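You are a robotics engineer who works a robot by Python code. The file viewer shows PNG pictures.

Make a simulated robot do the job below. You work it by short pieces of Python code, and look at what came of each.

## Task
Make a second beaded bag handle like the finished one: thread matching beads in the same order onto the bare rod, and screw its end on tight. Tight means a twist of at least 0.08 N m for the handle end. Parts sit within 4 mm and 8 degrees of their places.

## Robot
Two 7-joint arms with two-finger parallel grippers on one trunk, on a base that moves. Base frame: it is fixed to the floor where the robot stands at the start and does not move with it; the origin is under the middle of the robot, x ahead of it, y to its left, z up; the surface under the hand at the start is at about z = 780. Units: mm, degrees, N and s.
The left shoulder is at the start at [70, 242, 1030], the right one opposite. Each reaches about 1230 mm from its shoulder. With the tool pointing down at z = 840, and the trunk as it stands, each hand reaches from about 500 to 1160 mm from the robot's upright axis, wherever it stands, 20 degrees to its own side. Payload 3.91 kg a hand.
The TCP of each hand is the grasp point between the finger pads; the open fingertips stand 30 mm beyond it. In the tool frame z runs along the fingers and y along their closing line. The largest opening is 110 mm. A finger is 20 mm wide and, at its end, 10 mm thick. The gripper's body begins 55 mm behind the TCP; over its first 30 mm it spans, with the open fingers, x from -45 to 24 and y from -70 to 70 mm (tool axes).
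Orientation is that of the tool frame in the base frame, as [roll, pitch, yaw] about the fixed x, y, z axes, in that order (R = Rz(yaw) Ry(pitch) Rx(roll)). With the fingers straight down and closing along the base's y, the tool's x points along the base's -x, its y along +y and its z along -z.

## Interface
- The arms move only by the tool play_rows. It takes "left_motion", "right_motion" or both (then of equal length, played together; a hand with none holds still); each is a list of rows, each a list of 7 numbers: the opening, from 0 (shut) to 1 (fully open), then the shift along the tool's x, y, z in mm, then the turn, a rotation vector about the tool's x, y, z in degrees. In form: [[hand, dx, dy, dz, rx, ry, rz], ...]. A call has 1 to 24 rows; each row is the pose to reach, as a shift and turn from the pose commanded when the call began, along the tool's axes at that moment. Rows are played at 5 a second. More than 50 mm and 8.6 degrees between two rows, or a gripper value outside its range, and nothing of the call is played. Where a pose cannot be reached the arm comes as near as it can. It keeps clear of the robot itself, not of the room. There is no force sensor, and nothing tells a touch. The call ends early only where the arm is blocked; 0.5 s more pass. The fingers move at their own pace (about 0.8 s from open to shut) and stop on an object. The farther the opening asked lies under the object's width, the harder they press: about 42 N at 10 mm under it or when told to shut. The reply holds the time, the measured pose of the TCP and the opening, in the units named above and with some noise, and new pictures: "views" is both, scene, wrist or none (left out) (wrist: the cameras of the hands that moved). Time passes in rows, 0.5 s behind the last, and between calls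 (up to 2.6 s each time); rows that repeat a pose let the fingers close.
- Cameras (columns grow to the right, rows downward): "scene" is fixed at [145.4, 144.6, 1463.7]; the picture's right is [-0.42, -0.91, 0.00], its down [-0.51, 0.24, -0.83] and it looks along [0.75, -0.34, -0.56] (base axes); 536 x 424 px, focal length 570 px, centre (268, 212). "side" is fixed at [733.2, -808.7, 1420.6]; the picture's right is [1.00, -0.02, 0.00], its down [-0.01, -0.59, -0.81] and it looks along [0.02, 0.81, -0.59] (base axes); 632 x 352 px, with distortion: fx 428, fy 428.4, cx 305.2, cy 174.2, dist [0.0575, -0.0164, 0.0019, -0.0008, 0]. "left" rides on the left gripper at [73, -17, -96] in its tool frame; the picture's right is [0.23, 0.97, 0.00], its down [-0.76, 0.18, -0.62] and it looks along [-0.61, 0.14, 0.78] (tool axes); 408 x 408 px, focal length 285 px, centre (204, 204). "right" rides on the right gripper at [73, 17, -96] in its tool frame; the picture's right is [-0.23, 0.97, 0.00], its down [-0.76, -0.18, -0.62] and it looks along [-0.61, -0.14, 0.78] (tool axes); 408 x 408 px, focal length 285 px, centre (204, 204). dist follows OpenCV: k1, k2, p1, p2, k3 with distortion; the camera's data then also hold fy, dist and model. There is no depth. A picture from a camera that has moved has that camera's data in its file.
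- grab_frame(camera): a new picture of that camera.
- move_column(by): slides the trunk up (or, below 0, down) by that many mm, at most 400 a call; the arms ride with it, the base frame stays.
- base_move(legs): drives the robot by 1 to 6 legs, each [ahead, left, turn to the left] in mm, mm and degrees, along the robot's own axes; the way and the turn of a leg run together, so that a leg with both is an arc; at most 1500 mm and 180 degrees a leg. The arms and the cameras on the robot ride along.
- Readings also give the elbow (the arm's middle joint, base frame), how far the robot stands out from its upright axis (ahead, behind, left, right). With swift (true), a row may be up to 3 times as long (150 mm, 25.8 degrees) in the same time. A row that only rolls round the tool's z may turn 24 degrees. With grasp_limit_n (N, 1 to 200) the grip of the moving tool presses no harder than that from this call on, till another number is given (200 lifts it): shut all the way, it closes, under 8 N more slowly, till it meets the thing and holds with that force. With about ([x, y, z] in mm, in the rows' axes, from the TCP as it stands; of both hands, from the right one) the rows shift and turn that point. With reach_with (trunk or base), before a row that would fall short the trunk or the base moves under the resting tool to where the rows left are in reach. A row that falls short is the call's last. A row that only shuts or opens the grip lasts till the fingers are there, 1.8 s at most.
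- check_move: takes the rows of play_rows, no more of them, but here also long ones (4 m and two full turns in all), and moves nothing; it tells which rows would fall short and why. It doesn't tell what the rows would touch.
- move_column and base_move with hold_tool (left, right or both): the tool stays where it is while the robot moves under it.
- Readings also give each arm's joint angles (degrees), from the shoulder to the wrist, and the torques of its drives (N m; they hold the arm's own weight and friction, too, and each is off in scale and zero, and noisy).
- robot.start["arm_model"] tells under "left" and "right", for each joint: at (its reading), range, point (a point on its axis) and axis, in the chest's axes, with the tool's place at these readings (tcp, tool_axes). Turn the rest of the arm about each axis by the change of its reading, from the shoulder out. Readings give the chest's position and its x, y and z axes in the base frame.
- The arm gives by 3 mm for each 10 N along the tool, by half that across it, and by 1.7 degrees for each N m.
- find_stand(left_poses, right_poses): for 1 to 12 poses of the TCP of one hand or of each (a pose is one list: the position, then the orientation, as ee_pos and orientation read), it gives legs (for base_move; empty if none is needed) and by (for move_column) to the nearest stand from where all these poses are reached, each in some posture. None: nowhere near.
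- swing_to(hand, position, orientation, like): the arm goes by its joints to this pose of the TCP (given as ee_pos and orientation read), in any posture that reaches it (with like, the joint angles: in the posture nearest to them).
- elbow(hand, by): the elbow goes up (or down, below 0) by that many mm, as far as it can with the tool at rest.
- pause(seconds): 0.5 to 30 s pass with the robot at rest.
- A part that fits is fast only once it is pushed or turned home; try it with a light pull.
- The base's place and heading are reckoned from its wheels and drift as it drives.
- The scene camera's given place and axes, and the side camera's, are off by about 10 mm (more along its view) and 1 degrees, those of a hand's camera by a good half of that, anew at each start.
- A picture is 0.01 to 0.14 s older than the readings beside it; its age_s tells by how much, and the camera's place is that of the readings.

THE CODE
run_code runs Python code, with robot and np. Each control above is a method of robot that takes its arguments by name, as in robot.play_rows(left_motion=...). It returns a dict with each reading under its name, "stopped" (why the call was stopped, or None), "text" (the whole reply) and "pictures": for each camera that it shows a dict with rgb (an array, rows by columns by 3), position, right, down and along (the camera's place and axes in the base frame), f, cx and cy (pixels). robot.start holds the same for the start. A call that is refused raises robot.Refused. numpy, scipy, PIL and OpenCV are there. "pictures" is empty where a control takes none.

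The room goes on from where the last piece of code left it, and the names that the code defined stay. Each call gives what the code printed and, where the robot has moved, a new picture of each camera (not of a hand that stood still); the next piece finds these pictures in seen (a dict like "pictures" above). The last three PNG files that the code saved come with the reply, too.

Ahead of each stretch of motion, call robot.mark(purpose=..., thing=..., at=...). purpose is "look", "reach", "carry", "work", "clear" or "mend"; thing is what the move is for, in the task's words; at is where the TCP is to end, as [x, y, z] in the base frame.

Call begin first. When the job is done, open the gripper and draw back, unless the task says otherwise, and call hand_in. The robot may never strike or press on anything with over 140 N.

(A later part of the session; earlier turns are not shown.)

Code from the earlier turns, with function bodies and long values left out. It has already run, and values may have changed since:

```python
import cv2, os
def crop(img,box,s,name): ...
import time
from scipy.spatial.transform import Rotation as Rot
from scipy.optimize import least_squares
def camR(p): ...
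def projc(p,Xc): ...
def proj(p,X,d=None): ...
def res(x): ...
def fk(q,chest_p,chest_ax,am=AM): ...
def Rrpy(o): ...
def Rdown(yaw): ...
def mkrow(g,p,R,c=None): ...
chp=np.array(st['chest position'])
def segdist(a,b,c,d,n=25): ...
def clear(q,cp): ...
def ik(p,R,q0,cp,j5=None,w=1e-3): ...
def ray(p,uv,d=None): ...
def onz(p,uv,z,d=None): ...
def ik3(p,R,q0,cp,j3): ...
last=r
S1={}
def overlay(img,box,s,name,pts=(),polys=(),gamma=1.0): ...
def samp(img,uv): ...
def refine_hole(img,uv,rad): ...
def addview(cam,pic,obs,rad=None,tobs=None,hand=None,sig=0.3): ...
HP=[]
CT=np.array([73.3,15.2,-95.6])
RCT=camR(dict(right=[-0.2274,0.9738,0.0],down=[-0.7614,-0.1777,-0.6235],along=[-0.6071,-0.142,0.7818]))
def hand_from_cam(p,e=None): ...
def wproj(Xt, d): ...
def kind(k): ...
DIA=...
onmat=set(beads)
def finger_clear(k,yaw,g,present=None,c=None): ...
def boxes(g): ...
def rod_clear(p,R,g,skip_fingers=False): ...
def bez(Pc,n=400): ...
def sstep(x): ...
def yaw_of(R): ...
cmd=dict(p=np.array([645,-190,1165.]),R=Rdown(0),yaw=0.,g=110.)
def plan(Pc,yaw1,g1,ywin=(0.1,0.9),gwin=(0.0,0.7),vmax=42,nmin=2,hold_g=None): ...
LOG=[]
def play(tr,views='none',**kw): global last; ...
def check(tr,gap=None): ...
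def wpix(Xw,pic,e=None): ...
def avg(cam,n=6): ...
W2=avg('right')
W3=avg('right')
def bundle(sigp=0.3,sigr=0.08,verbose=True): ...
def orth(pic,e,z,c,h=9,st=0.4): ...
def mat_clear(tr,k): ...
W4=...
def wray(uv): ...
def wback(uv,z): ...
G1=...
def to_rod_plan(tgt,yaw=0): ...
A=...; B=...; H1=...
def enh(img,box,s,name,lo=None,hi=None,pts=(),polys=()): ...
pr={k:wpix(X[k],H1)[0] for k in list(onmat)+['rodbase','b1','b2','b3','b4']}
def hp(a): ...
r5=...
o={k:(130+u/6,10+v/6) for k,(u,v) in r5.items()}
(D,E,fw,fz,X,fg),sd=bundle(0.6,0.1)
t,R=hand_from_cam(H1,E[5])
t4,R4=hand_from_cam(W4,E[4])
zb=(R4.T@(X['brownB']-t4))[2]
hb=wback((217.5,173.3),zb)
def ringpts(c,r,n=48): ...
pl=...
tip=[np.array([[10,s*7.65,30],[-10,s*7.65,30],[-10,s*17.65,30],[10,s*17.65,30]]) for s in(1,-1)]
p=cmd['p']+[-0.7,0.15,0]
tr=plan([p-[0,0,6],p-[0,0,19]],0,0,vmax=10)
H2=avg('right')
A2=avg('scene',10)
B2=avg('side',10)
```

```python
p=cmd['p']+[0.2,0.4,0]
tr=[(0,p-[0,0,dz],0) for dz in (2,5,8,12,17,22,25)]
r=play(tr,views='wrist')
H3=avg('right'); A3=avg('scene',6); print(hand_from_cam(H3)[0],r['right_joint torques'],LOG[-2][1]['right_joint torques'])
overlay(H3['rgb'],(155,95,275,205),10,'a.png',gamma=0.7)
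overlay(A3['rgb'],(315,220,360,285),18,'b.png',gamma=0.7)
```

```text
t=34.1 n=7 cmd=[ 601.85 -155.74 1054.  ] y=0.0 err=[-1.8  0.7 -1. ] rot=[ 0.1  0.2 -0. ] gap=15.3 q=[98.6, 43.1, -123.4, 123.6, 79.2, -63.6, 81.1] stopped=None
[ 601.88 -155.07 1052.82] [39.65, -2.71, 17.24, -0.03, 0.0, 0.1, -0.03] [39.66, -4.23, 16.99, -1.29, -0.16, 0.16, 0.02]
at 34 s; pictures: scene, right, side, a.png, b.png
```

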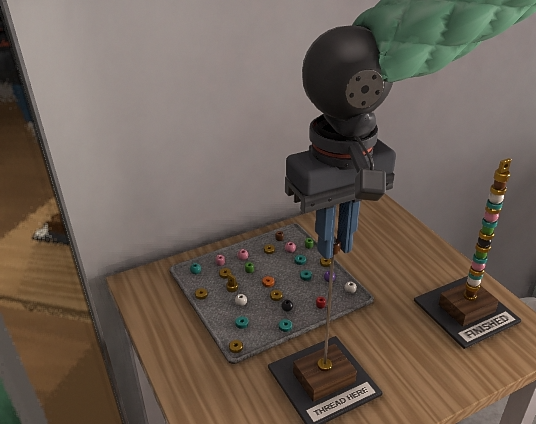

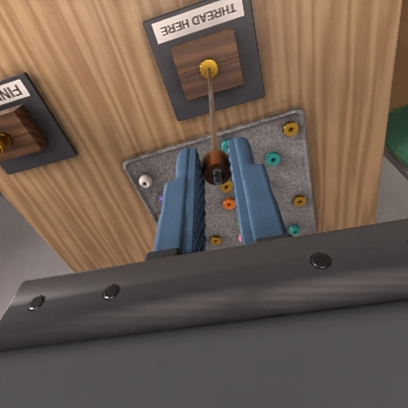

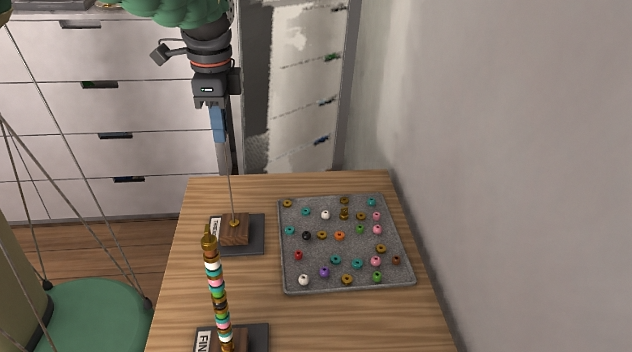

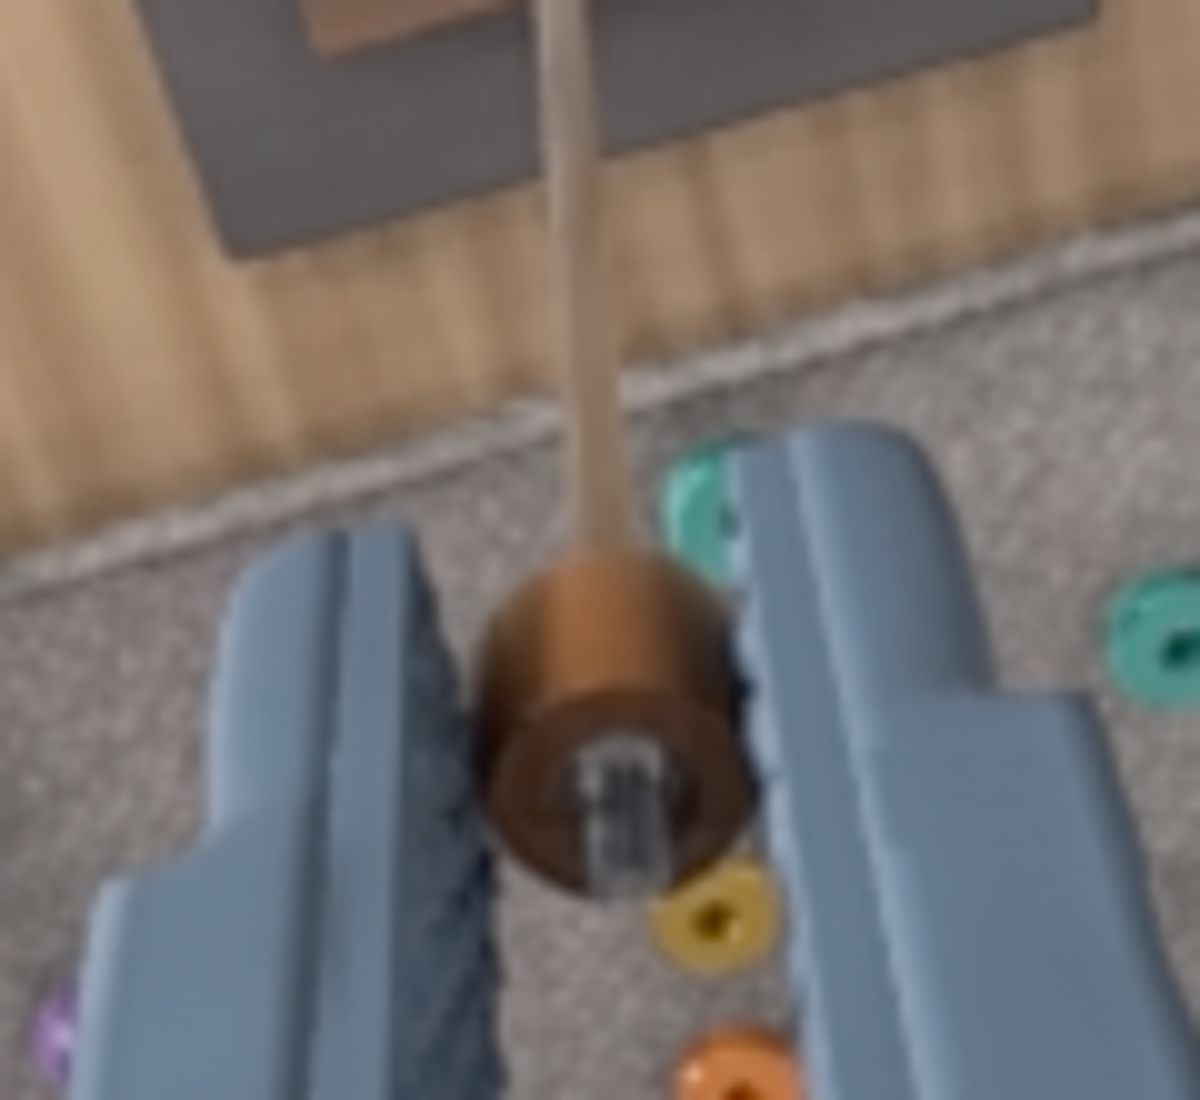

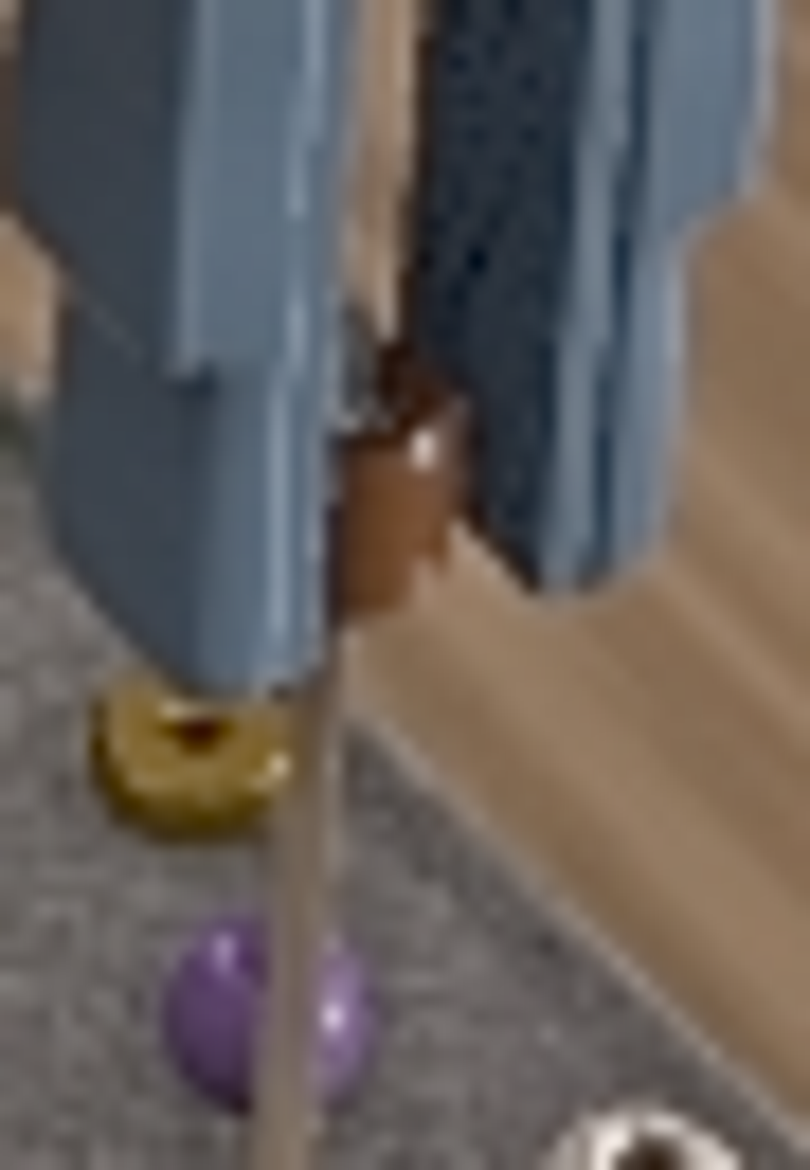

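```python
from scipy.ndimage import map_coordinates, gaussian_filter
from scipy.spatial import ConvexHull
def wcam():
    d=D['right']; return CT+RCT@d[:3], RCT@Rot.from_rotvec(np.radians(d[3:6])).as_matrix()
def tproj(Xt):
    C,Rc=wcam(); Q=(np.atleast_2d(Xt)-C)@Rc; return 204+284.8*Q[:,:2]/Q[:,2:]
def bil(img,uv): return map_coordinates(img,[uv[...,1]-0.5,uv[...,0]-0.5],order=1,mode='nearest')
def grads(rgb,s=0.6):
    f=np.sqrt(np.clip(rgb.astype(float),0,None)+4)
    return [(gaussian_filter(f[...,c],s,order=(0,1)),gaussian_filter(f[...,c],s,order=(1,0))) for c in range(3)]
def finger_mask(gap):
    m=np.zeros((408,408),np.uint8)
    for s in(1,-1):
        for (z0,z1,th) in[(-55,8,16),(8,30.3,11)]:
            P8=np.array([[x,s*y,z] for x in(-10.3,10.3) for y in(gap/2,gap/2+th) for z in(z0,z1)])
            uv=tproj(P8); cv2.fillConvexPoly(m,((uv[ConvexHull(uv).vertices]-0.5)*16).astype(np.int32),1,shift=4)
    cv2.fillConvexPoly(m,np.array([[0,280],[408,214],[408,408],[0,408]],np.int32),1)
    return m
def profile(sh):
    R,h,rt=sh['R'],sh['h'],sh['rt']   # depth below top, radius
    if sh['t']=='disc': return [(0,R-0.5),(0.5,R),(h-0.5,R),(h,R-0.5)]
    if sh['t']=='round': z=np.linspace(0,h,13); return [(a,np.sqrt(max(R*R-(a-h/2)**2,1))) for a in z]
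    z=np.linspace(0,h,9); return [(a,R-(R-rt)*((a-h/2)/(h/2))**2) for a in z]
def resample(poly,n):
    q=np.r_[poly,poly[:1]]; s=np.r_[0,np.cumsum(np.linalg.norm(np.diff(q,axis=0),axis=1))]; t=np.linspace(0,s[-1],n,endpoint=False)
    return np.c_[np.interp(t,s,q[:,0]),np.interp(t,s,q[:,1])]
def contours(sh,top,Rb=np.eye(3)):
    # top: centre of the top face in tool coords; Rb: bead axes in tool coords (z down)
    ring=lambda dz,r,n=72: tproj(ringpts([0,0,dz],r,n)@Rb.T+top)
    uv=np.vstack([ring(dz,r) for dz,r in profile(sh)]); hull=uv[ConvexHull(uv).vertices]
    hull=np.roll(hull,-np.argmin(hull[:,1]),0)
    return [resample(hull,90),ring(0,sh['rt'],60),ring(0,sh['rc'],40),ring(sh['dc'],sh['rh'],30)]
def score(G,cs,mask=None,w=(1,0.7,0.7,0.5)):
    tot=0
    for c,wi in zip(cs,w):
        tg=np.roll(c,-1,0)-np.roll(c,1,0); n=np.c_[tg[:,1],-tg[:,0]]; n/=np.linalg.norm(n,axis=1)[:,None]
        g=np.sqrt(sum((bil(gx,c)*n[:,0]+bil(gy,c)*n[:,1])**2 for gx,gy in G))
        g=np.sqrt(g+0.05)
        ok=((c>1)&(c<407)).all(1)*1.0
        if mask is not None: ok=ok*(1-bil(mask,c))
        tot+=wi*(g*ok).sum()/max(ok.sum(),1)*len(c)
    return tot/sum(wi*len(c) for c,wi in zip(cs,w))
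from scipy.optimize import minimize
SH={'gold':dict(t='disc',R=10.2,h=7,rt=9.6),'teal':dict(t='disc',R=10.5,h=7.5,rt=10),'pink':dict(t='round',R=9.3,h=15.5,rt=5.2),'white':dict(t='round',R=9.3,h=15.5,rt=5.2),'black':dict(t='round',R=9.3,h=15.5,rt=5.2),'green':dict(t='barrel',R=7.7,h=14,rt=6.6),'brown':dict(t='barrel',R=7.7,h=14,rt=6.6)}
for s_ in SH.values(): s_.update(rc=3.8,rh=2.7,dc=1.1)
PIC={2:W2,3:W3,4:W4}; GR={i:grads(PIC[i]['rgb']) for i in PIC}; FM=cv2.dilate(finger_mask(23.4),np.ones((3,3))).astype(float)
vis={'gold':[(3,'goldE'),(3,'goldA'),(4,'goldA'),(3,'goldB'),(2,'goldE')],'teal':[(3,'tealA'),(3,'tealB'),(4,'tealA'),(2,'tealD')],'pink':[(3,'pinkB'),(4,'pinkB'),(2,'pinkB')],'black':[(3,'black'),(2,'black')],'white':[(2,'whiteB')],'green':[(4,'greenA'),(3,'greenA'),(2,'greenA')],'brown':[(3,'brownA'),(4,'brownA'),(4,'brownB'),(2,'brownA')]}
polys={i:[] for i in PIC}
for kd,lst in vis.items():
    sh=SH[kd]; ks=sorted({k for _,k in lst}); HPs={i:hand_from_cam(HP[i],E[i]) for i in PIC}
    def build(x):
        s2=dict(sh); s2.update(R=x[0],h=x[1],rt=x[2],rc=x[3],rh=x[4]); out=[]
        for i,k in lst:
            t,R=HPs[i]; j=ks.index(k); top=np.r_[X[k][:2]+x[6+2*j:8+2*j],x[5]]
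            out.append((i,contours(s2,R.T@(top-t),R.T@Rdown(0))))
        return s2,out
    f=lambda x:-sum(score(GR[i],cs,FM) for i,cs in build(x)[1])
    x0=np.r_[sh['R'],sh['h'],sh['rt'],sh['rc'],sh['rh'],X[ks[0]][2]+0.7,np.zeros(2*len(ks))]
    o=minimize(f,x0,method='Powell',options=dict(xtol=0.02,ftol=1e-4,direc=np.eye(len(x0))*0.2),bounds=[(v-1.3,v+1.3) for v in x0])
    s2,out=build(o.x); s2['ztop']=o.x[5]; SH[kd]=s2
    print(kd,o.x.round(2),'bottom',round(o.x[5]-o.x[1],2),round(-o.fun/len(lst),2))
    for i,cs in out: polys[i]+=cs
overlay(W3['rgb'],(0,0,408,260),3.8,'a.png',[],polys[3]); overlay(W4['rgb'],(0,0,260,210),5.5,'b.png',[],polys[4])
```

```text
gold [  9.9    8.09   9.55   3.76   2.87 792.1    0.     0.1    0.37   0.19   0.15   0.01] bottom 784.01 1.22
teal [ 10.37   6.2   10.38   2.66   2.8  791.51   0.3    0.15   0.16   0.15   0.17   0.2 ] bottom 785.3 1.23
pink [  9.92  14.87   5.95   2.61   2.71 800.2   -0.     0.15] bottom 785.32 1.41
black [  9.61  16.01   6.1    3.86   2.5  798.9    0.01   1.1 ] bottom 782.9 1.24
white [  9.93  14.98   6.31   2.5    2.4  800.4    0.18  -0.  ] bottom 785.42 1.68
green [  7.78  12.7    7.35   2.69   2.78 798.12  -0.02  -0.01] bottom 785.42 1.15
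brown [  8.11  12.89   6.89   2.58   2.55 797.86   0.04   0.15  -0.39  -0.34] bottom 784.97 1.06
at 34 s; pictures: a.png, b.png
```

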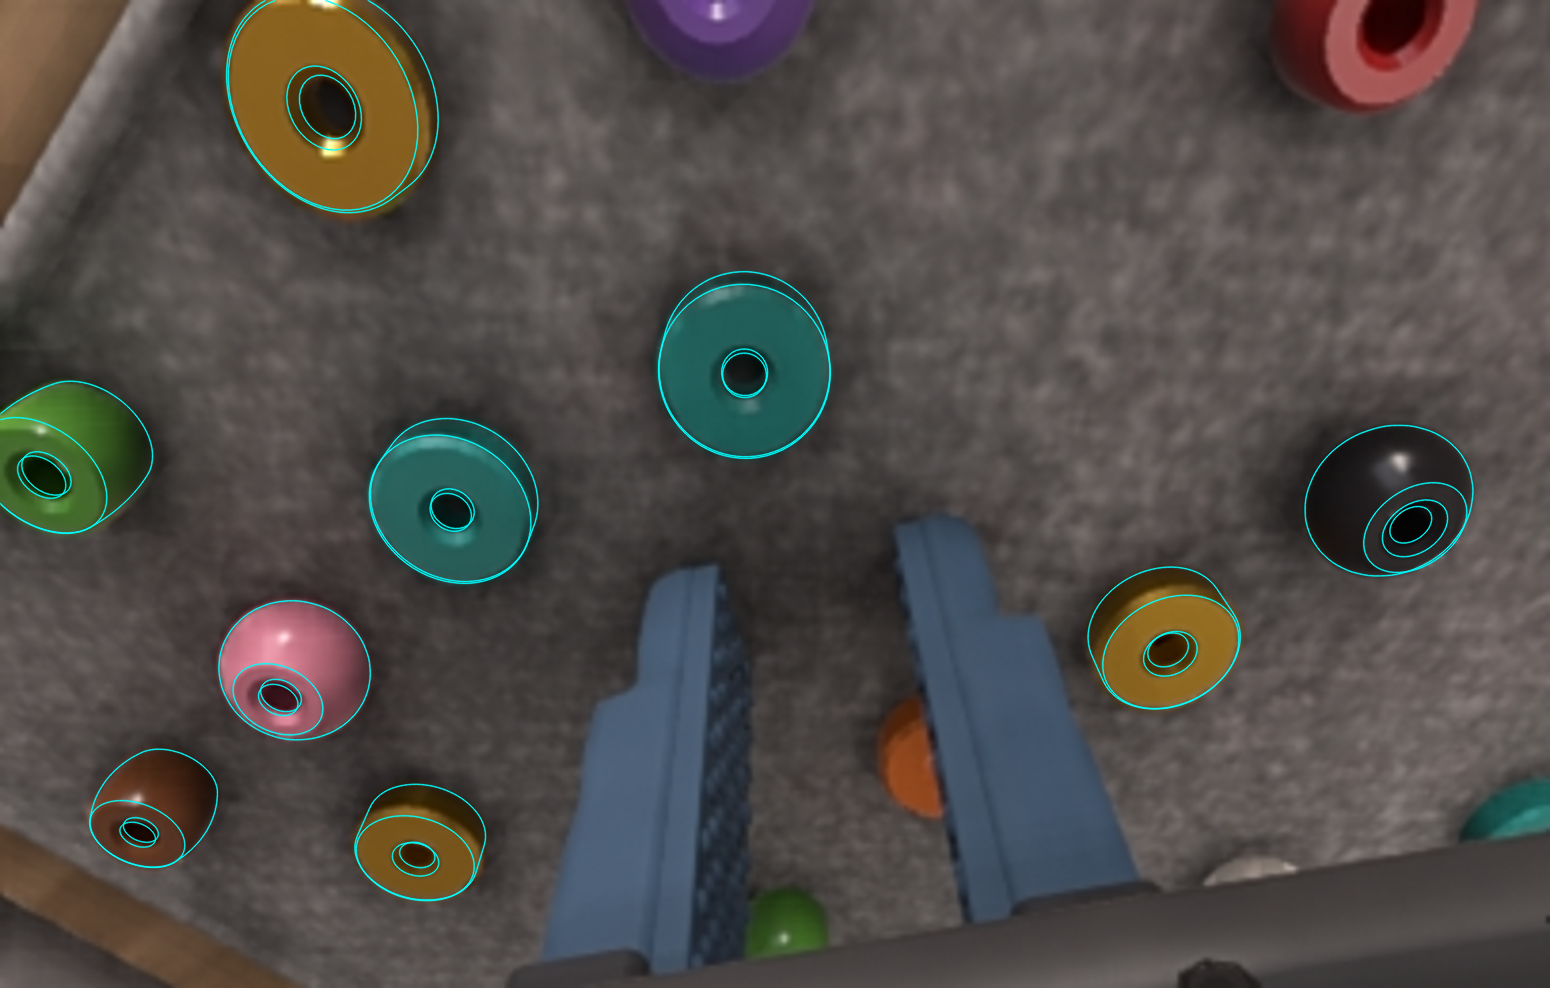

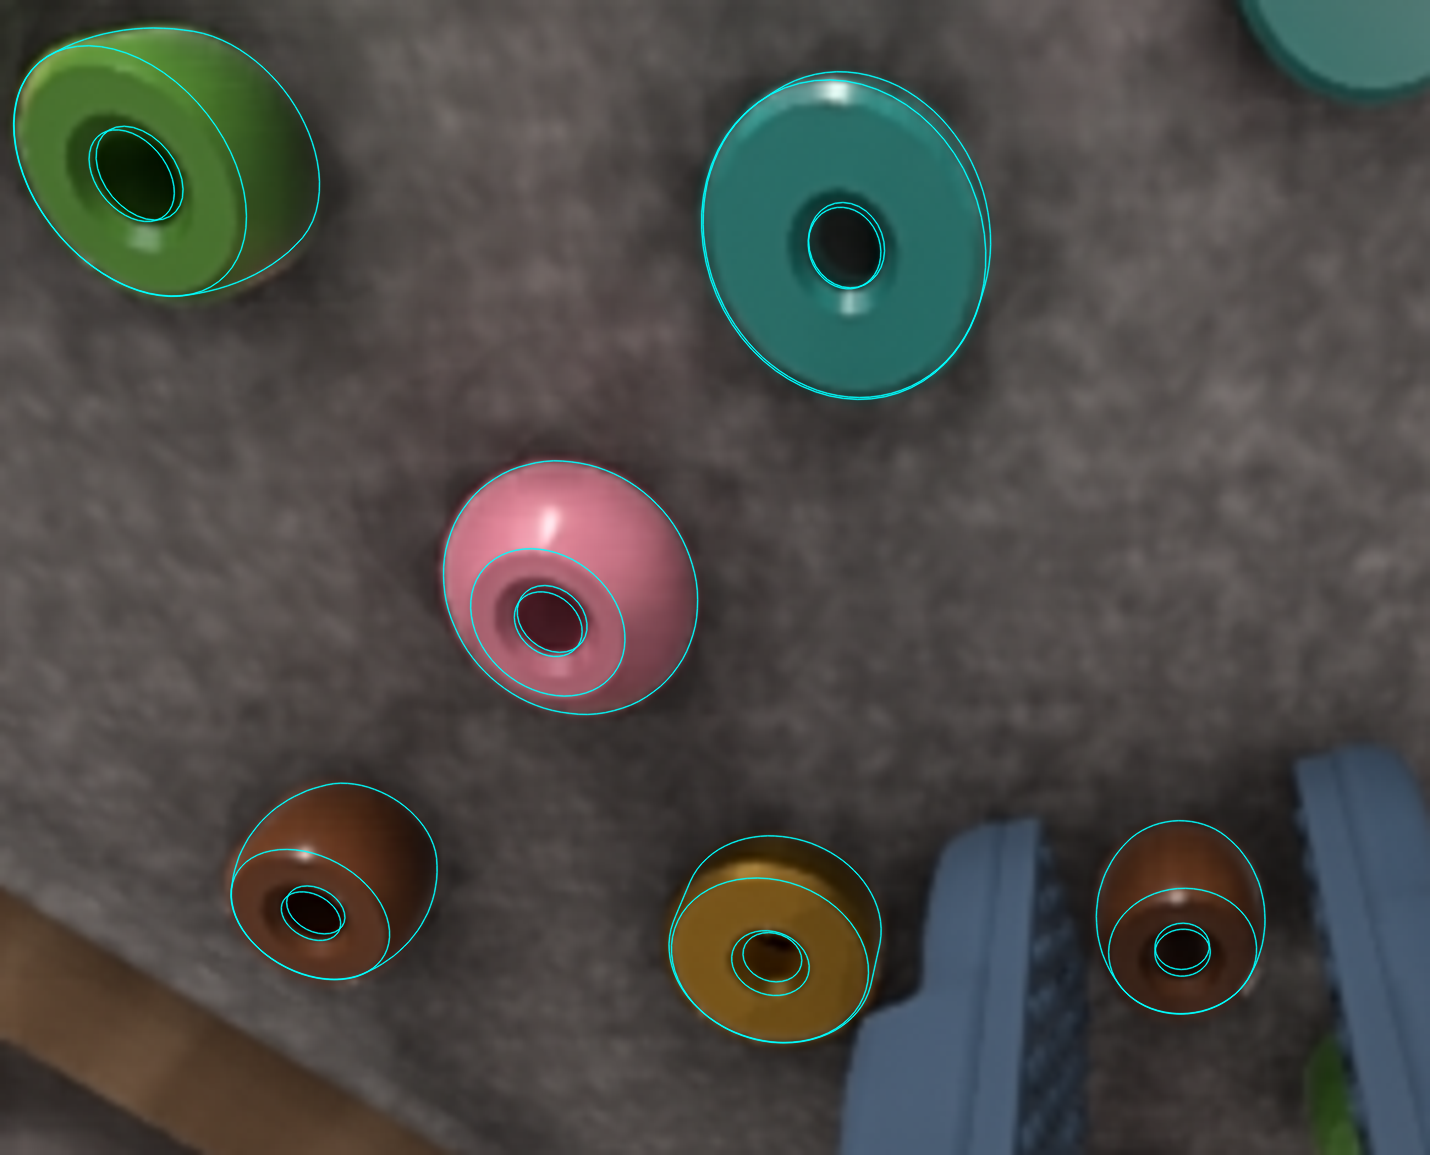

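```python
SH['gold'].update(R=10.0,h=7.5,rt=9.4,ztop=792.1); SH['teal'].update(R=10.4,h=7.2,rt=9.7,ztop=792.1)
for k in('pink','white'): SH[k].update(R=9.9,h=15.8,rt=5.9,ztop=800.3)
SH['black'].update(R=9.7,h=15.8,rt=5.9,ztop=800.0)
for k in('green','brown'): SH[k].update(R=7.9,h=13.7,rt=6.8,ztop=798.2)
for s_ in SH.values(): s_.update(rc=3.8,rh=2.65,dc=1.15)
DIA.update(gold=20,teal=21,pink=20,white=20,black=20,purple=20,tealround=20,green=16,brown=16,red=16,pinkbarrel=16)
def fit_bead(pic,kd,top0,gap,span=3.0,Rb=np.eye(3),G=None,freez=False):
    G=G or grads(pic['rgb']); FMk=cv2.dilate(finger_mask(gap),np.ones((2,2))).astype(float); sh=SH[kd]
    cs0=contours(sh,top0,Rb); c0=tproj(top0)[0]; best=(-1,None)
    for dx in np.arange(-span,span+.01,0.5):
        for dy in np.arange(-span,span+.01,0.5):
            d=tproj(top0+[dx,dy,0])[0]-c0; s=score(G,[c+d for c in cs0],FMk)
            if s>best[0]: best=(s,np.array([dx,dy,0.]))
    n=3 if freez else 2
    f=lambda x:-score(G,contours(sh,top0+np.r_[x,0][:3],Rb),FMk)
    o=minimize(f,best[1][:n],method='Nelder-Mead',options=dict(initial_simplex=best[1][:n]+np.vstack([np.zeros(n),np.eye(n)*0.3]),xatol=0.02,fatol=1e-4))
    top=top0+np.r_[o.x,0][:3]
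    return top,-o.fun,contours(sh,top,Rb)
zt=t4[2]-798.2+0.0
for pic,g in[(W4,23.4),(G1,15.3),(H1,15.3),(H2,15.3),(H3,15.3)]:
    print(fit_bead(pic,'brown',np.array([-1.5,0,18.3]),g)[:2],fit_bead(pic,'brown',np.array([-1.5,0,18.3]),g,freez=True)[:2])
# photometric tracker against H1
tH,RH=hand_from_cam(H1,E[5])
def hpf(rgb):
    g=np.log(rgb.astype(float).mean(2)+12); return gaussian_filter(g,0.7)-gaussian_filter(g,3.5)
def on_plane(uv,z,t,R):
    C,Rc=wcam(); v=np.c_[(uv-204)/284.8,np.ones(len(uv))]@Rc.T@R.T; Cw=t+R@C
    return Cw+v*((z-Cw[2])/v[:,2])[:,None]
def polymask(pts):
    m=np.zeros((408,408),np.uint8); cv2.fillPoly(m,[np.array(pts,np.int32)],1); return m>0
regs={'label':(polymask([(150,14),(238,-6),(242,12),(158,40)]),786),
      'block':(polymask([(175,41),(229,23),(238,70),(188,86)])&~polymask([(190,38),(226,38),(230,100),(195,100)]),812),
      'tabL':(polymask([(50,3),(140,3),(170,110),(120,135),(100,140)]),780),
      'tabR':(polymask([(255,3),(372,3),(362,200),(320,205),(305,92),(268,92)]),780),
      'tabL2':(polymask([(35,168),(90,150),(120,152),(150,205),(140,240),(95,250)]),780),
      'flabel':(polymask([(3,78),(40,64),(48,84),(3,100)]),786)}
I1=hpf(H1['rgb']); I3=hpf(H3['rgb']); IS=hpf(S1['right']['rgb']); tS,RS=hand_from_cam(HP[1],E[1])
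vv,uu=np.mgrid[:408,:408]+0.5
REF=[]
for k,(m,z) in regs.items():
    uv=np.c_[uu[m],vv[m]]; a=bil(I1,uv); zs=np.arange(z-12,z+12,0.5); n=[]
    for zz in zs:
        q=tproj((on_plane(uv,zz,tH,RH)-tS)@RS); ok=((q>3)&(q<405)).all(1)&(bil(cv2.dilate(finger_mask(110),np.ones((9,9))).astype(float),q)<.1)
        n.append(np.corrcoef(a[ok],bil(IS,q)[ok])[0,1] if ok.sum()>50 else 0)
    print(k,zs[np.argmax(n)],round(max(n),2),m.sum())
```

```text
(array([-1.74, -1.57, 18.3 ]), np.float64(0.899436167342814)) (array([-1.54, -1.54, 17.98]), np.float64(0.8998884590826212))
(array([-2.03,  0.15, 18.3 ]), np.float64(0.9167792328375883)) (array([-2.49,  0.1 , 19.01]), np.float64(0.9174516475103865))
(array([-1.98,  0.08, 18.3 ]), np.float64(1.3140161876021477)) (array([-2.1 ,  0.09, 18.53]), np.float64(1.3152609668428934))
(array([-1.95,  0.14, 18.3 ]), np.float64(1.342756950023778)) (array([-2.43,  0.12, 19.06]), np.float64(1.3447433415157646))
(array([-1.96,  0.  , 18.3 ]), np.float64(1.2759751629450702)) (array([-3.08, -0.07, 20.04]), np.float64(1.2828562208359764))
label 774.0 0 2053
block 812.5 0.91 1151
tabL 777.5 0.99 10703
tabR 771.5 0.99 15717
tabL2 778.0 0.99 7311
flabel 785.5 0.97 984
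at 34 s; pictures: none, as the robot has not moved
```

```python
Z={'label':785.5,'block':812,'tabL':778,'tabR':778,'tabL2':778,'flabel':785.5}
REF=[]
for k,(m,z) in regs.items():
    mm=m&(((uu+vv).astype(int)%2==0) if m.sum()>3000 else True)
    uv=np.c_[uu[mm],vv[mm]]; REF.append((on_plane(uv,Z[k],tH,RH),bil(I1,uv),1.0,k))
# stand plate edges and mat rim
def bandmask(a,b,w):
    m=np.zeros((408,408),np.uint8); cv2.line(m,a,b,1,w); return m>0
for k,m,z in[('plate',bandmask((152,26),(180,107),7)|bandmask((180,107),(200,101),7)|bandmask((226,94),(259,84),7)|bandmask((259,84),(249,14),7),784),
             ('rim',bandmask((132,147),(195,127),7)|bandmask((228,115),(291,97),7)|bandmask((295,100),(307,205),7),785)]:
    uv=np.c_[uu[m],vv[m]]; REF.append((on_plane(uv,z,tH,RH),bil(I1,uv),0.7,k))
def rodpatch(pic,t,R,v0,v1,hw=4.2):
    a=tproj((X['rodtop']-t)@R)[0]; b=tproj((X['rodtop']-[0,0,60]-t)@R)[0]
    pts=np.array([(a[0]+(b[0]-a[0])*(v-a[1])/(b[1]-a[1])+du,v) for v in np.arange(v0,v1,0.5) for du in np.arange(-hw,hw+.01,0.5)])
    C,Rc=wcam(); v=np.c_[(pts-204)/284.8,np.ones(len(pts))]@Rc.T@R.T; Cw=t+R@C
    n=np.r_[(X['rodtop']-Cw)[:2],0]; n/=np.linalg.norm(n)
    Pw=Cw+v*(((X['rodtop']-n*1.3-Cw)@n)/(v@n))[:,None]
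    return Pw,pts
def sm(rgb): return np.stack([gaussian_filter(np.log(rgb[...,c].astype(float)+12),0.6) for c in range(3)],-1)
RP,rpuv=rodpatch(H1,tH,RH,119,140.5,3.4); s1=sm(H1['rgb']); RPv=np.stack([bil(s1[...,c],rpuv) for c in range(3)],1)
def track(pic,t0,R0=None,gap=21,userod=True,skip=()):
    R0=RH if R0 is None else R0; I=hpf(pic['rgb']); S=sm(pic['rgb']); fm=cv2.dilate(finger_mask(gap),np.ones((9,9))).astype(float)
    pose=lambda x:(t0+x[:3],Rot.from_rotvec(x[3:]/300).as_matrix()@R0)
    use=[]
    for Pw,a,w,k in REF:
        if k in skip: continue
        q=tproj((Pw-t0)@R0); ok=((q>6)&(q<402)).all(1)&(bil(fm,q)<.05)
        if ok.sum()>100: use.append((Pw[ok],a[ok],w))
    def res(x,I,rod):
        t,R=pose(x); r=[w*(bil(I,tproj((Pw-t)@R))-a) for Pw,a,w in use]
        if rod:
            q=tproj((RP-t)@R); b=np.stack([bil(S[...,c],q) for c in range(3)],1); d=b-RPv; r.append(0.35*(d-d.mean(0)).ravel())
        return np.concatenate(r+[x*0.003])
    x=np.zeros(6)
    for rod in ([False,True] if userod else [False]):
        o=least_squares(res,x,args=(I,rod),diff_step=None,x_scale=1,loss='soft_l1',f_scale=0.03,jac=lambda x,I,rod:np.stack([(res(x+0.05*e,I,rod)-res(x-0.05*e,I,rod))/0.1 for e in np.eye(6)],1),max_nfev=25); x=o.x
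        if not rod: far=pose(x)[0]
    t,R=pose(x); q=tproj((RP-t)@R); b=np.stack([bil(S[...,c],q) for c in range(3)],1)
    ncc=np.corrcoef((b-b.mean(0)).ravel(),(RPv-RPv.mean(0)).ravel())[0,1]
    nf=np.corrcoef(np.concatenate([bil(I,tproj((Pw-t)@R)) for Pw,a,w in use]),np.concatenate([a for _,a,_ in use]))[0,1]
    return t,R,far,nf,ncc
hb=np.array([-1.97,0.1,18.3])
for pic,c in[(H1,[602.35,-156.29,1098]),(H2,[601.65,-156.14,1079]),(H3,[601.85,-155.74,1054])]:
    t0=time.time(); t,R,far,nf,ncc=track(pic,np.array(c)+[1,-0.3,-1.3],gap=15.3,userod=pic is H1)
    print(t,t-c,np.degrees(Rot.from_matrix(R@Rdown(0).T).as_rotvec()),round(nf,3),round(ncc,3),'hole-rod',(t+R@(hb+[0,0,7])-X['rodtop']),'tip px',tproj((X['rodtop']-t)@R),round(time.time()-t0,1))
enh(H3['rgb'],(200,158,235,193),28,'a.png',10,110,polys=[tproj((ringpts(X['rodtop']-[0,0,dz],2)-t)@R) for dz in (0,)])
```

```text
[ 603.66 -156.63 1096.57] [ 1.31 -0.34 -1.43] [0.09 0.21 0.05] 1.0 1.0 hole-rod [ 1.56 -0.32 29.87] tip px [[214.92 139.67]] 1.1
[ 602.86 -157.22 1077.68] [ 1.21 -1.08 -1.32] [0.12 0.2  0.03] 0.986 0.093 hole-rod [ 0.77 -0.89 10.98] tip px [[217.38 155.73]] 0.6
[ 600.91 -156.2  1052.72] [-0.94 -0.46 -1.28] [0.09 0.2  0.04] 0.984 0.303 hole-rod [ -1.19   0.11 -13.98] tip px [[218.29 184.13]] 0.6
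at 34 s; pictures: a.png
```

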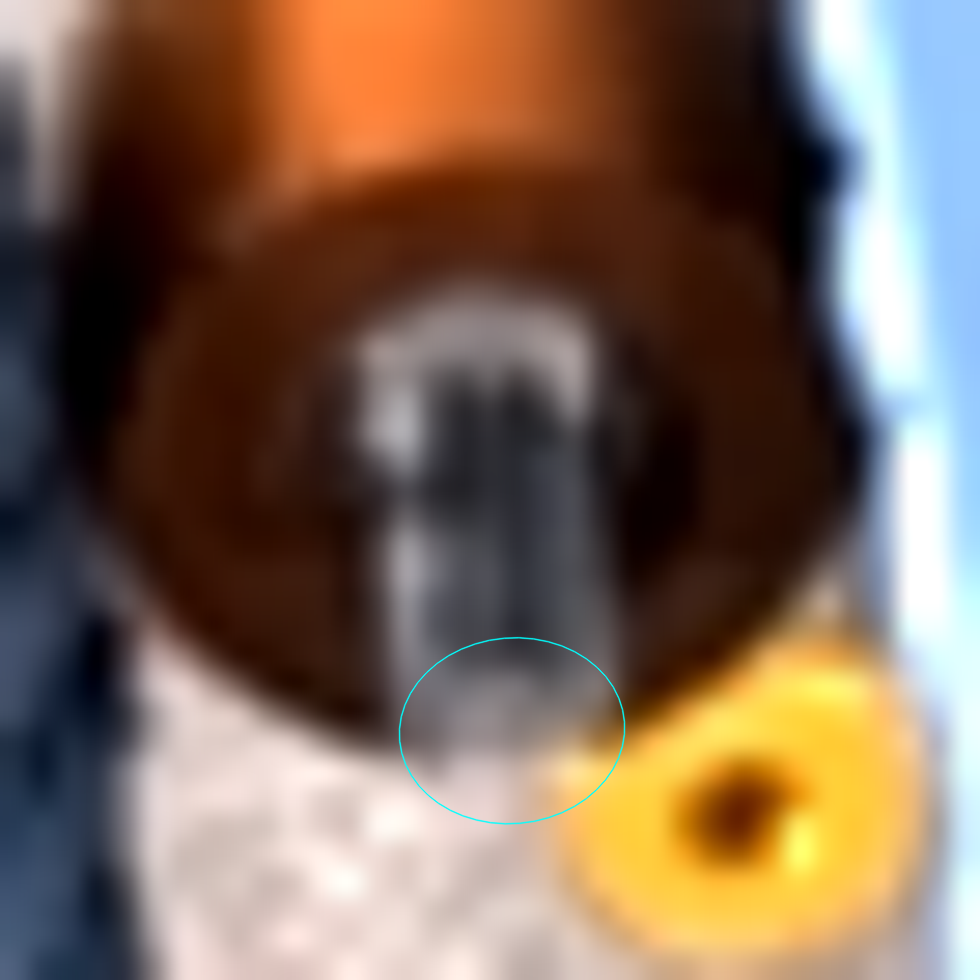

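```python
def best_yaw(k,prefer=0):
    g=DIA[kind(k)]+8; best=None
    for y in range(-60,76,5):
        fc=finger_clear(k,y,g); rc=min(rod_clear(np.r_[X[k][:2],816],Rdown(y),g))-9
        s=min(fc,8)*10+min(rc,28)*3-abs(y-prefer)*0.3
        if best is None or s>best[0]: best=(s,y,fc,rc)
    return best[1:]
def arm_clear(p,yaw,dj3=4):
    q0=np.array(last['right_joint angles']); q,e=ik3(np.array(p,float),Rdown(yaw),q0,chp+[0,0,400],q0[2]+dj3)
    return np.round(clear(q,chp+[0,0,400])[0])
RODS=[(np.array([604,-156,800.]),np.array([604,-156,1041.])),(np.array([627,-431,800.]),np.array([627,-431,1064.]))]
HOV=846.; ZG=815.8
def release(g):
    robot.mark(purpose="clear",thing="bead on the rod",at=[float(v) for v in cmd['p']])
    play([(g,cmd['p'],cmd['yaw'])])
def go_over(k,label):
    y,fc,rc=best_yaw(k); b=X[k]; p=cmd['p']; g=DIA[kind(k)]+8
    xy=b[:2]+np.array([0.6,0.5])
    far=max(0,790-b[0])
    tr=plan([p+[30,0,18],[xy[0]+far*0.5,xy[1],1085],[xy[0]+far*0.3,xy[1],960],[*xy,900],[*xy,HOV]],y,g,ywin=(0.2,0.85))
    c=np.array([rod_clear(pp,Rdown(yy),gg) for gg,pp,yy in tr]); ac=arm_clear(np.r_[xy,ZG],y)
    print(k,'yaw',y,'finger clear',round(fc,1),'rod clear',c[:3,0].round(),c[3:].min(0).round(),'arm',ac)
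    assert c[:,0].min()>8 and c[5:,0].min()>22 and c[:,1].min()>30 and ac.min()>80
    robot.mark(purpose="reach",thing=label,at=[float(b[0]),float(b[1]),ZG])
    play(tr,views='wrist')
def locate(k,pic,gap,span=4,zoff=0.):
    R=hand_from_cam(pic)[1]; t=cmd['p']+[0,0,zoff]; kd=kind(k)
    top0=R.T@(np.r_[X[k][:2],SH[kd]['ztop']]-t)
    top,s,cs=fit_bead(pic,kd,top0,gap,span,R.T@Rdown(0))
    return top,s,cs,R
def pnp(pic,gap,excl=()):
    R=hand_from_cam(pic)[1]; t=cmd['p'].copy(); G=grads(pic['rgb']); fm=cv2.dilate(finger_mask(gap),np.ones((13,13))).astype(float); obs=[]
    for j in onmat:
        if kind(j) not in SH or j in excl: continue
        Pw=np.r_[X[j][:2],SH[kind(j)]['ztop']]; top0=R.T@(Pw-t); q=tproj(top0)[0]
        if top0[2]<0 or not(25<q[0]<383 and 28<q[1]<235) or bil(fm,q[None])[0]>0: continue
        top,s,cs=fit_bead(pic,kind(j),top0,gap,3,R.T@Rdown(0),G); obs.append((Pw,tproj(top)[0],j,s))
    if len(obs)<2: return None,len(obs)
    o=least_squares(lambda x:np.concatenate([(tproj((Pw-t-x)@R)[0]-uv) for Pw,uv,_,_ in obs]+[x*0.1]),np.zeros(3),loss='soft_l1',f_scale=0.5)
    return o.x.round(2),len(obs),round(float(np.sqrt(np.mean(o.fun**2))),2)
ac=arm_clear(np.r_[X['goldE'][:2],ZG],0); print(ac,best_yaw('goldE'))
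release(28)
go_over('goldE','second bead (gold disc)')
P1=avg('right',4); top,s,cs,R=locate('goldE',P1,28); print(top,s,R@top,pnp(P1,28))
overlay(P1['rgb'],(130,70,300,220),6,'a.png',[],cs)
overlay(avg('scene',3)['rgb'],(295,330,360,390),10,'b.png')
```

```text
[162. 133.] (0, np.float64(14.539441952654304), np.float64(56.593612434167085))
t=34.7 n=1 cmd=[ 601.85 -155.74 1054.  ] y=0.0 err=[ 0.7  0.8 -0.9] rot=[ 0.1  0.2 -0. ] gap=28.3 q=[98.7, 43.1, -123.3, 123.5, 79.4, -63.6, 81.0] stopped=None
goldE yaw 0 finger clear 14.5 rod clear [12. 12. 35.] [ 55. 197.] arm [162. 133.]
t=37.6 n=12 cmd=[ 784.17 -167.81  846.  ] y=0.0 err=[-1.6  1.7 -0.8] rot=[ 0.1  0.3 -0. ] gap=28.3 q=[82.5, 30.8, -123.0, 86.9, 84.0, -52.8, 60.2] stopped=None
[-1.31 -0.37 53.9 ] 1.1875335383238657 [  1.    -0.21 -53.91] (array([-1.29, -0.4 , -0.92]), 6, 0.21)
at 38 s; pictures: scene, right, side, a.png, b.png
```

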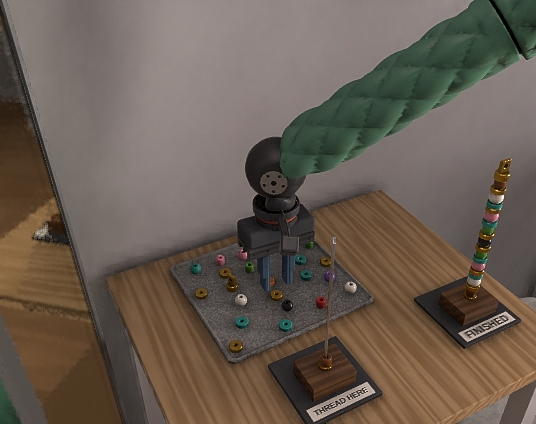

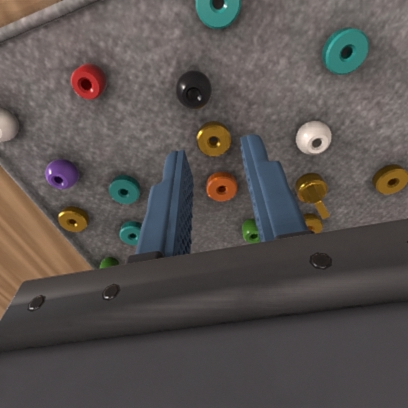

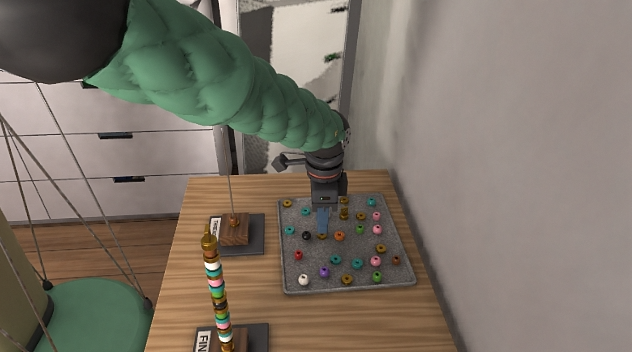

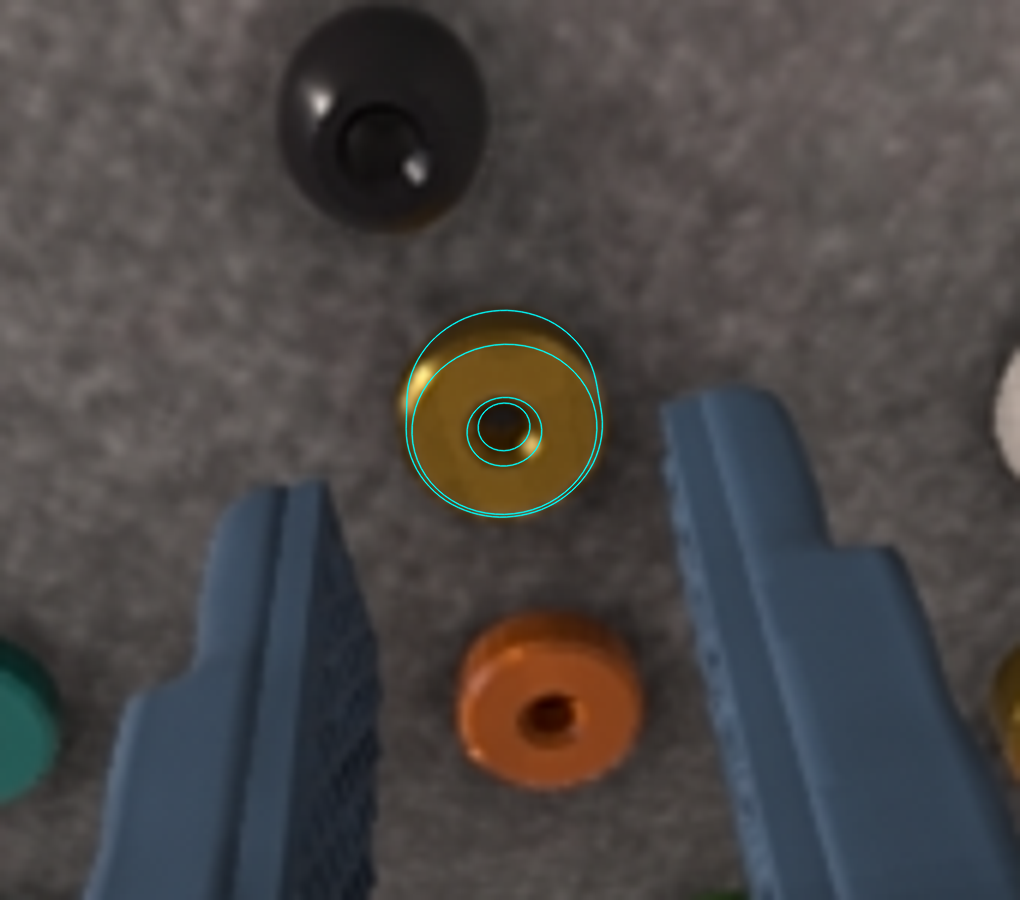

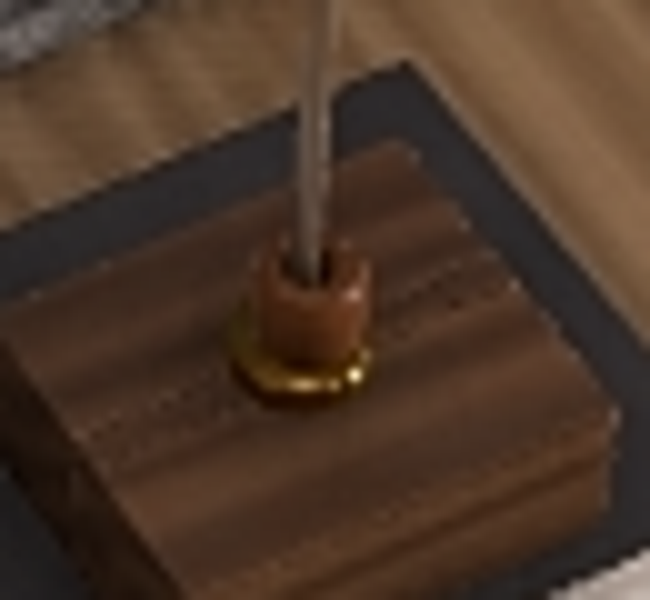

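```python
def pick(k,top,R,zerr=-0.6):
    kd=kind(k); g=cmd['g']; d=(R@top)[:2]; p=cmd['p'].copy(); z=815.6-np.clip(zerr,-1.2,0.6)
    p[:2]+=d
    tr=plan([[*p[:2],p[2]-12],[*p[:2],z]],cmd['yaw'],g,vmax=14)
    play(tr,views='wrist')
    Q=avg('right',4); pn=pnp(Q,g,excl=(k,))
    ze=pn[0][2] if pn[0] is not None and pn[1]>=3 else zerr
    Rq=hand_from_cam(Q)[1]
    top,s,cs=fit_bead(Q,kd,np.array([0,0,cmd['p'][2]+ze-SH[kd]['ztop']]),g,3.5,Rq.T@Rdown(0))
    print('before closing',top,round(s,2),pn)
    return Q,top,s,cs
def grip(k):
    play([(0,cmd['p'],cmd['yaw'])],grasp_limit_n=10); onmat.discard(k)
    return last['right_finger_gap']
def carry(k,top,label,z=1100,err=(0.8,-0.5)):
    tgt=np.array([X['rodtop'][0]+top[0]-err[0],X['rodtop'][1]-err[1],z])
    p0=cmd['p']; d=p0[:2]-tgt[:2]; u=d/np.linalg.norm(d); far=max(0,790-p0[0])
    tr=plan([[p0[0],p0[1],900],[p0[0]+far*0.5,p0[1],1010],[*(tgt[:2]+d*0.85+[far*0.4,0]),1145],[*(tgt[:2]+u*10),1140],[*tgt[:2],1125],tgt],0,0,ywin=(0.12,0.8))
    c=np.array([rod_clear(pp,Rdown(yy),20) for gg,pp,yy in tr])
    print('carry clear',c[:-3].min(0).round(),c[-3:,0].round())
    assert c[:-3,0].min()>22 and c[:,1].min()>30
    robot.mark(purpose="carry",thing=label+" onto the rod",at=[float(tgt[0]),float(tgt[1]),1056.])
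    play(tr,views='wrist')
def measure(k,top,gap,userod=False,e0=(0.8,-0.5,-1.3),skip=(),refit=True,n=5):
    Hh=avg('right',n); kd=kind(k); t,R,far,nf,ncc=track(Hh,cmd['p']+e0,gap=gap,userod=userod,skip=skip)
    if refit: tp,s,cs=fit_bead(Hh,kd,np.array([top[0],0,top[2]]),gap,1.5)
    else: tp,s,cs=top,0,contours(SH[kd],top)
    off=t+R@(tp+[0,0,SH[kd]['h']])-X['rodtop']
    print('hand err',(t-cmd['p']).round(2),'far',(far-cmd['p']).round(2),'rot',np.degrees(Rot.from_matrix(R@Rdown(0).T).as_rotvec()).round(2),'ncc',round(nf,3),round(ncc,2),'bead',tp.round(2),round(s,2),'bottom-tip',off.round(2))
    ring=tproj((ringpts(X['rodtop'],2)-t)@R); line=tproj((np.array([X['rodtop']-[0,0,dz] for dz in(45,70)])-t)@R)
    return Hh,tp,off,t,cs+[ring,line]
k='goldE'
Q,top,s,cs=pick(k,top*np.array([1,1,1])+[0.45,0,0],R,-0.8)
overlay(Q['rgb'],(165,115,265,205),8,'a.png',[],cs)
assert abs(top[1])<1.8 and abs(top[0])<2.5 and s>0.8
gap=grip(k)
assert abs(gap-DIA[kind(k)])<2
carry(k,top,'second bead (gold disc)')
Hh,tp,off,t,cs=measure(k,top,gap,True)
overlay(Hh['rgb'],(165,100,265,205),9,'b.png',[],cs,gamma=0.7)
```

```text
t=38.9 n=4 cmd=[ 784.73 -168.03  816.4 ] y=0.0 err=[-0.2  1.6  0.1] rot=[ 0.1  0.3 -0. ] gap=28.3 q=[80.3, 29.5, -123.5, 84.1, 83.7, -51.1, 59.4] stopped=None
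before closing [ 0.26 -0.32 23.24] 1.18 (array([-0.9 , -0.13, -1.06]), 4, 0.21)
t=40.0 n=1 cmd=[ 784.73 -168.03  816.4 ] y=0.0 err=[-0.7  1.4  0.6] rot=[-0.1  0.1  0. ] gap=19.9 q=[80.4, 29.5, -123.6, 84.3, 83.2, -51.1, 59.9] stopped=None
carry clear [ 51. 201.] [39. 30. 28.]
t=43.5 n=15 cmd=[ 603.44 -155.67 1100.  ] y=0.0 err=[0.7 0.2 0.3] rot=[-0.1  0.1  0. ] gap=19.9 q=[102.9, 44.1, -121.9, 125.2, 83.7, -66.1, 79.9] stopped=None
hand err [ 0.96 -0.64  0.17] far [ 1.02 -0.66  0.18] rot [-0.16  0.05  0.05] ncc 0.987 0.94 bead [ 0.39  0.19 23.24] 1.23 bottom-tip [ 0.   -0.04 28.03]
at 43 s; pictures: scene, right, side, a.png, b.png
```

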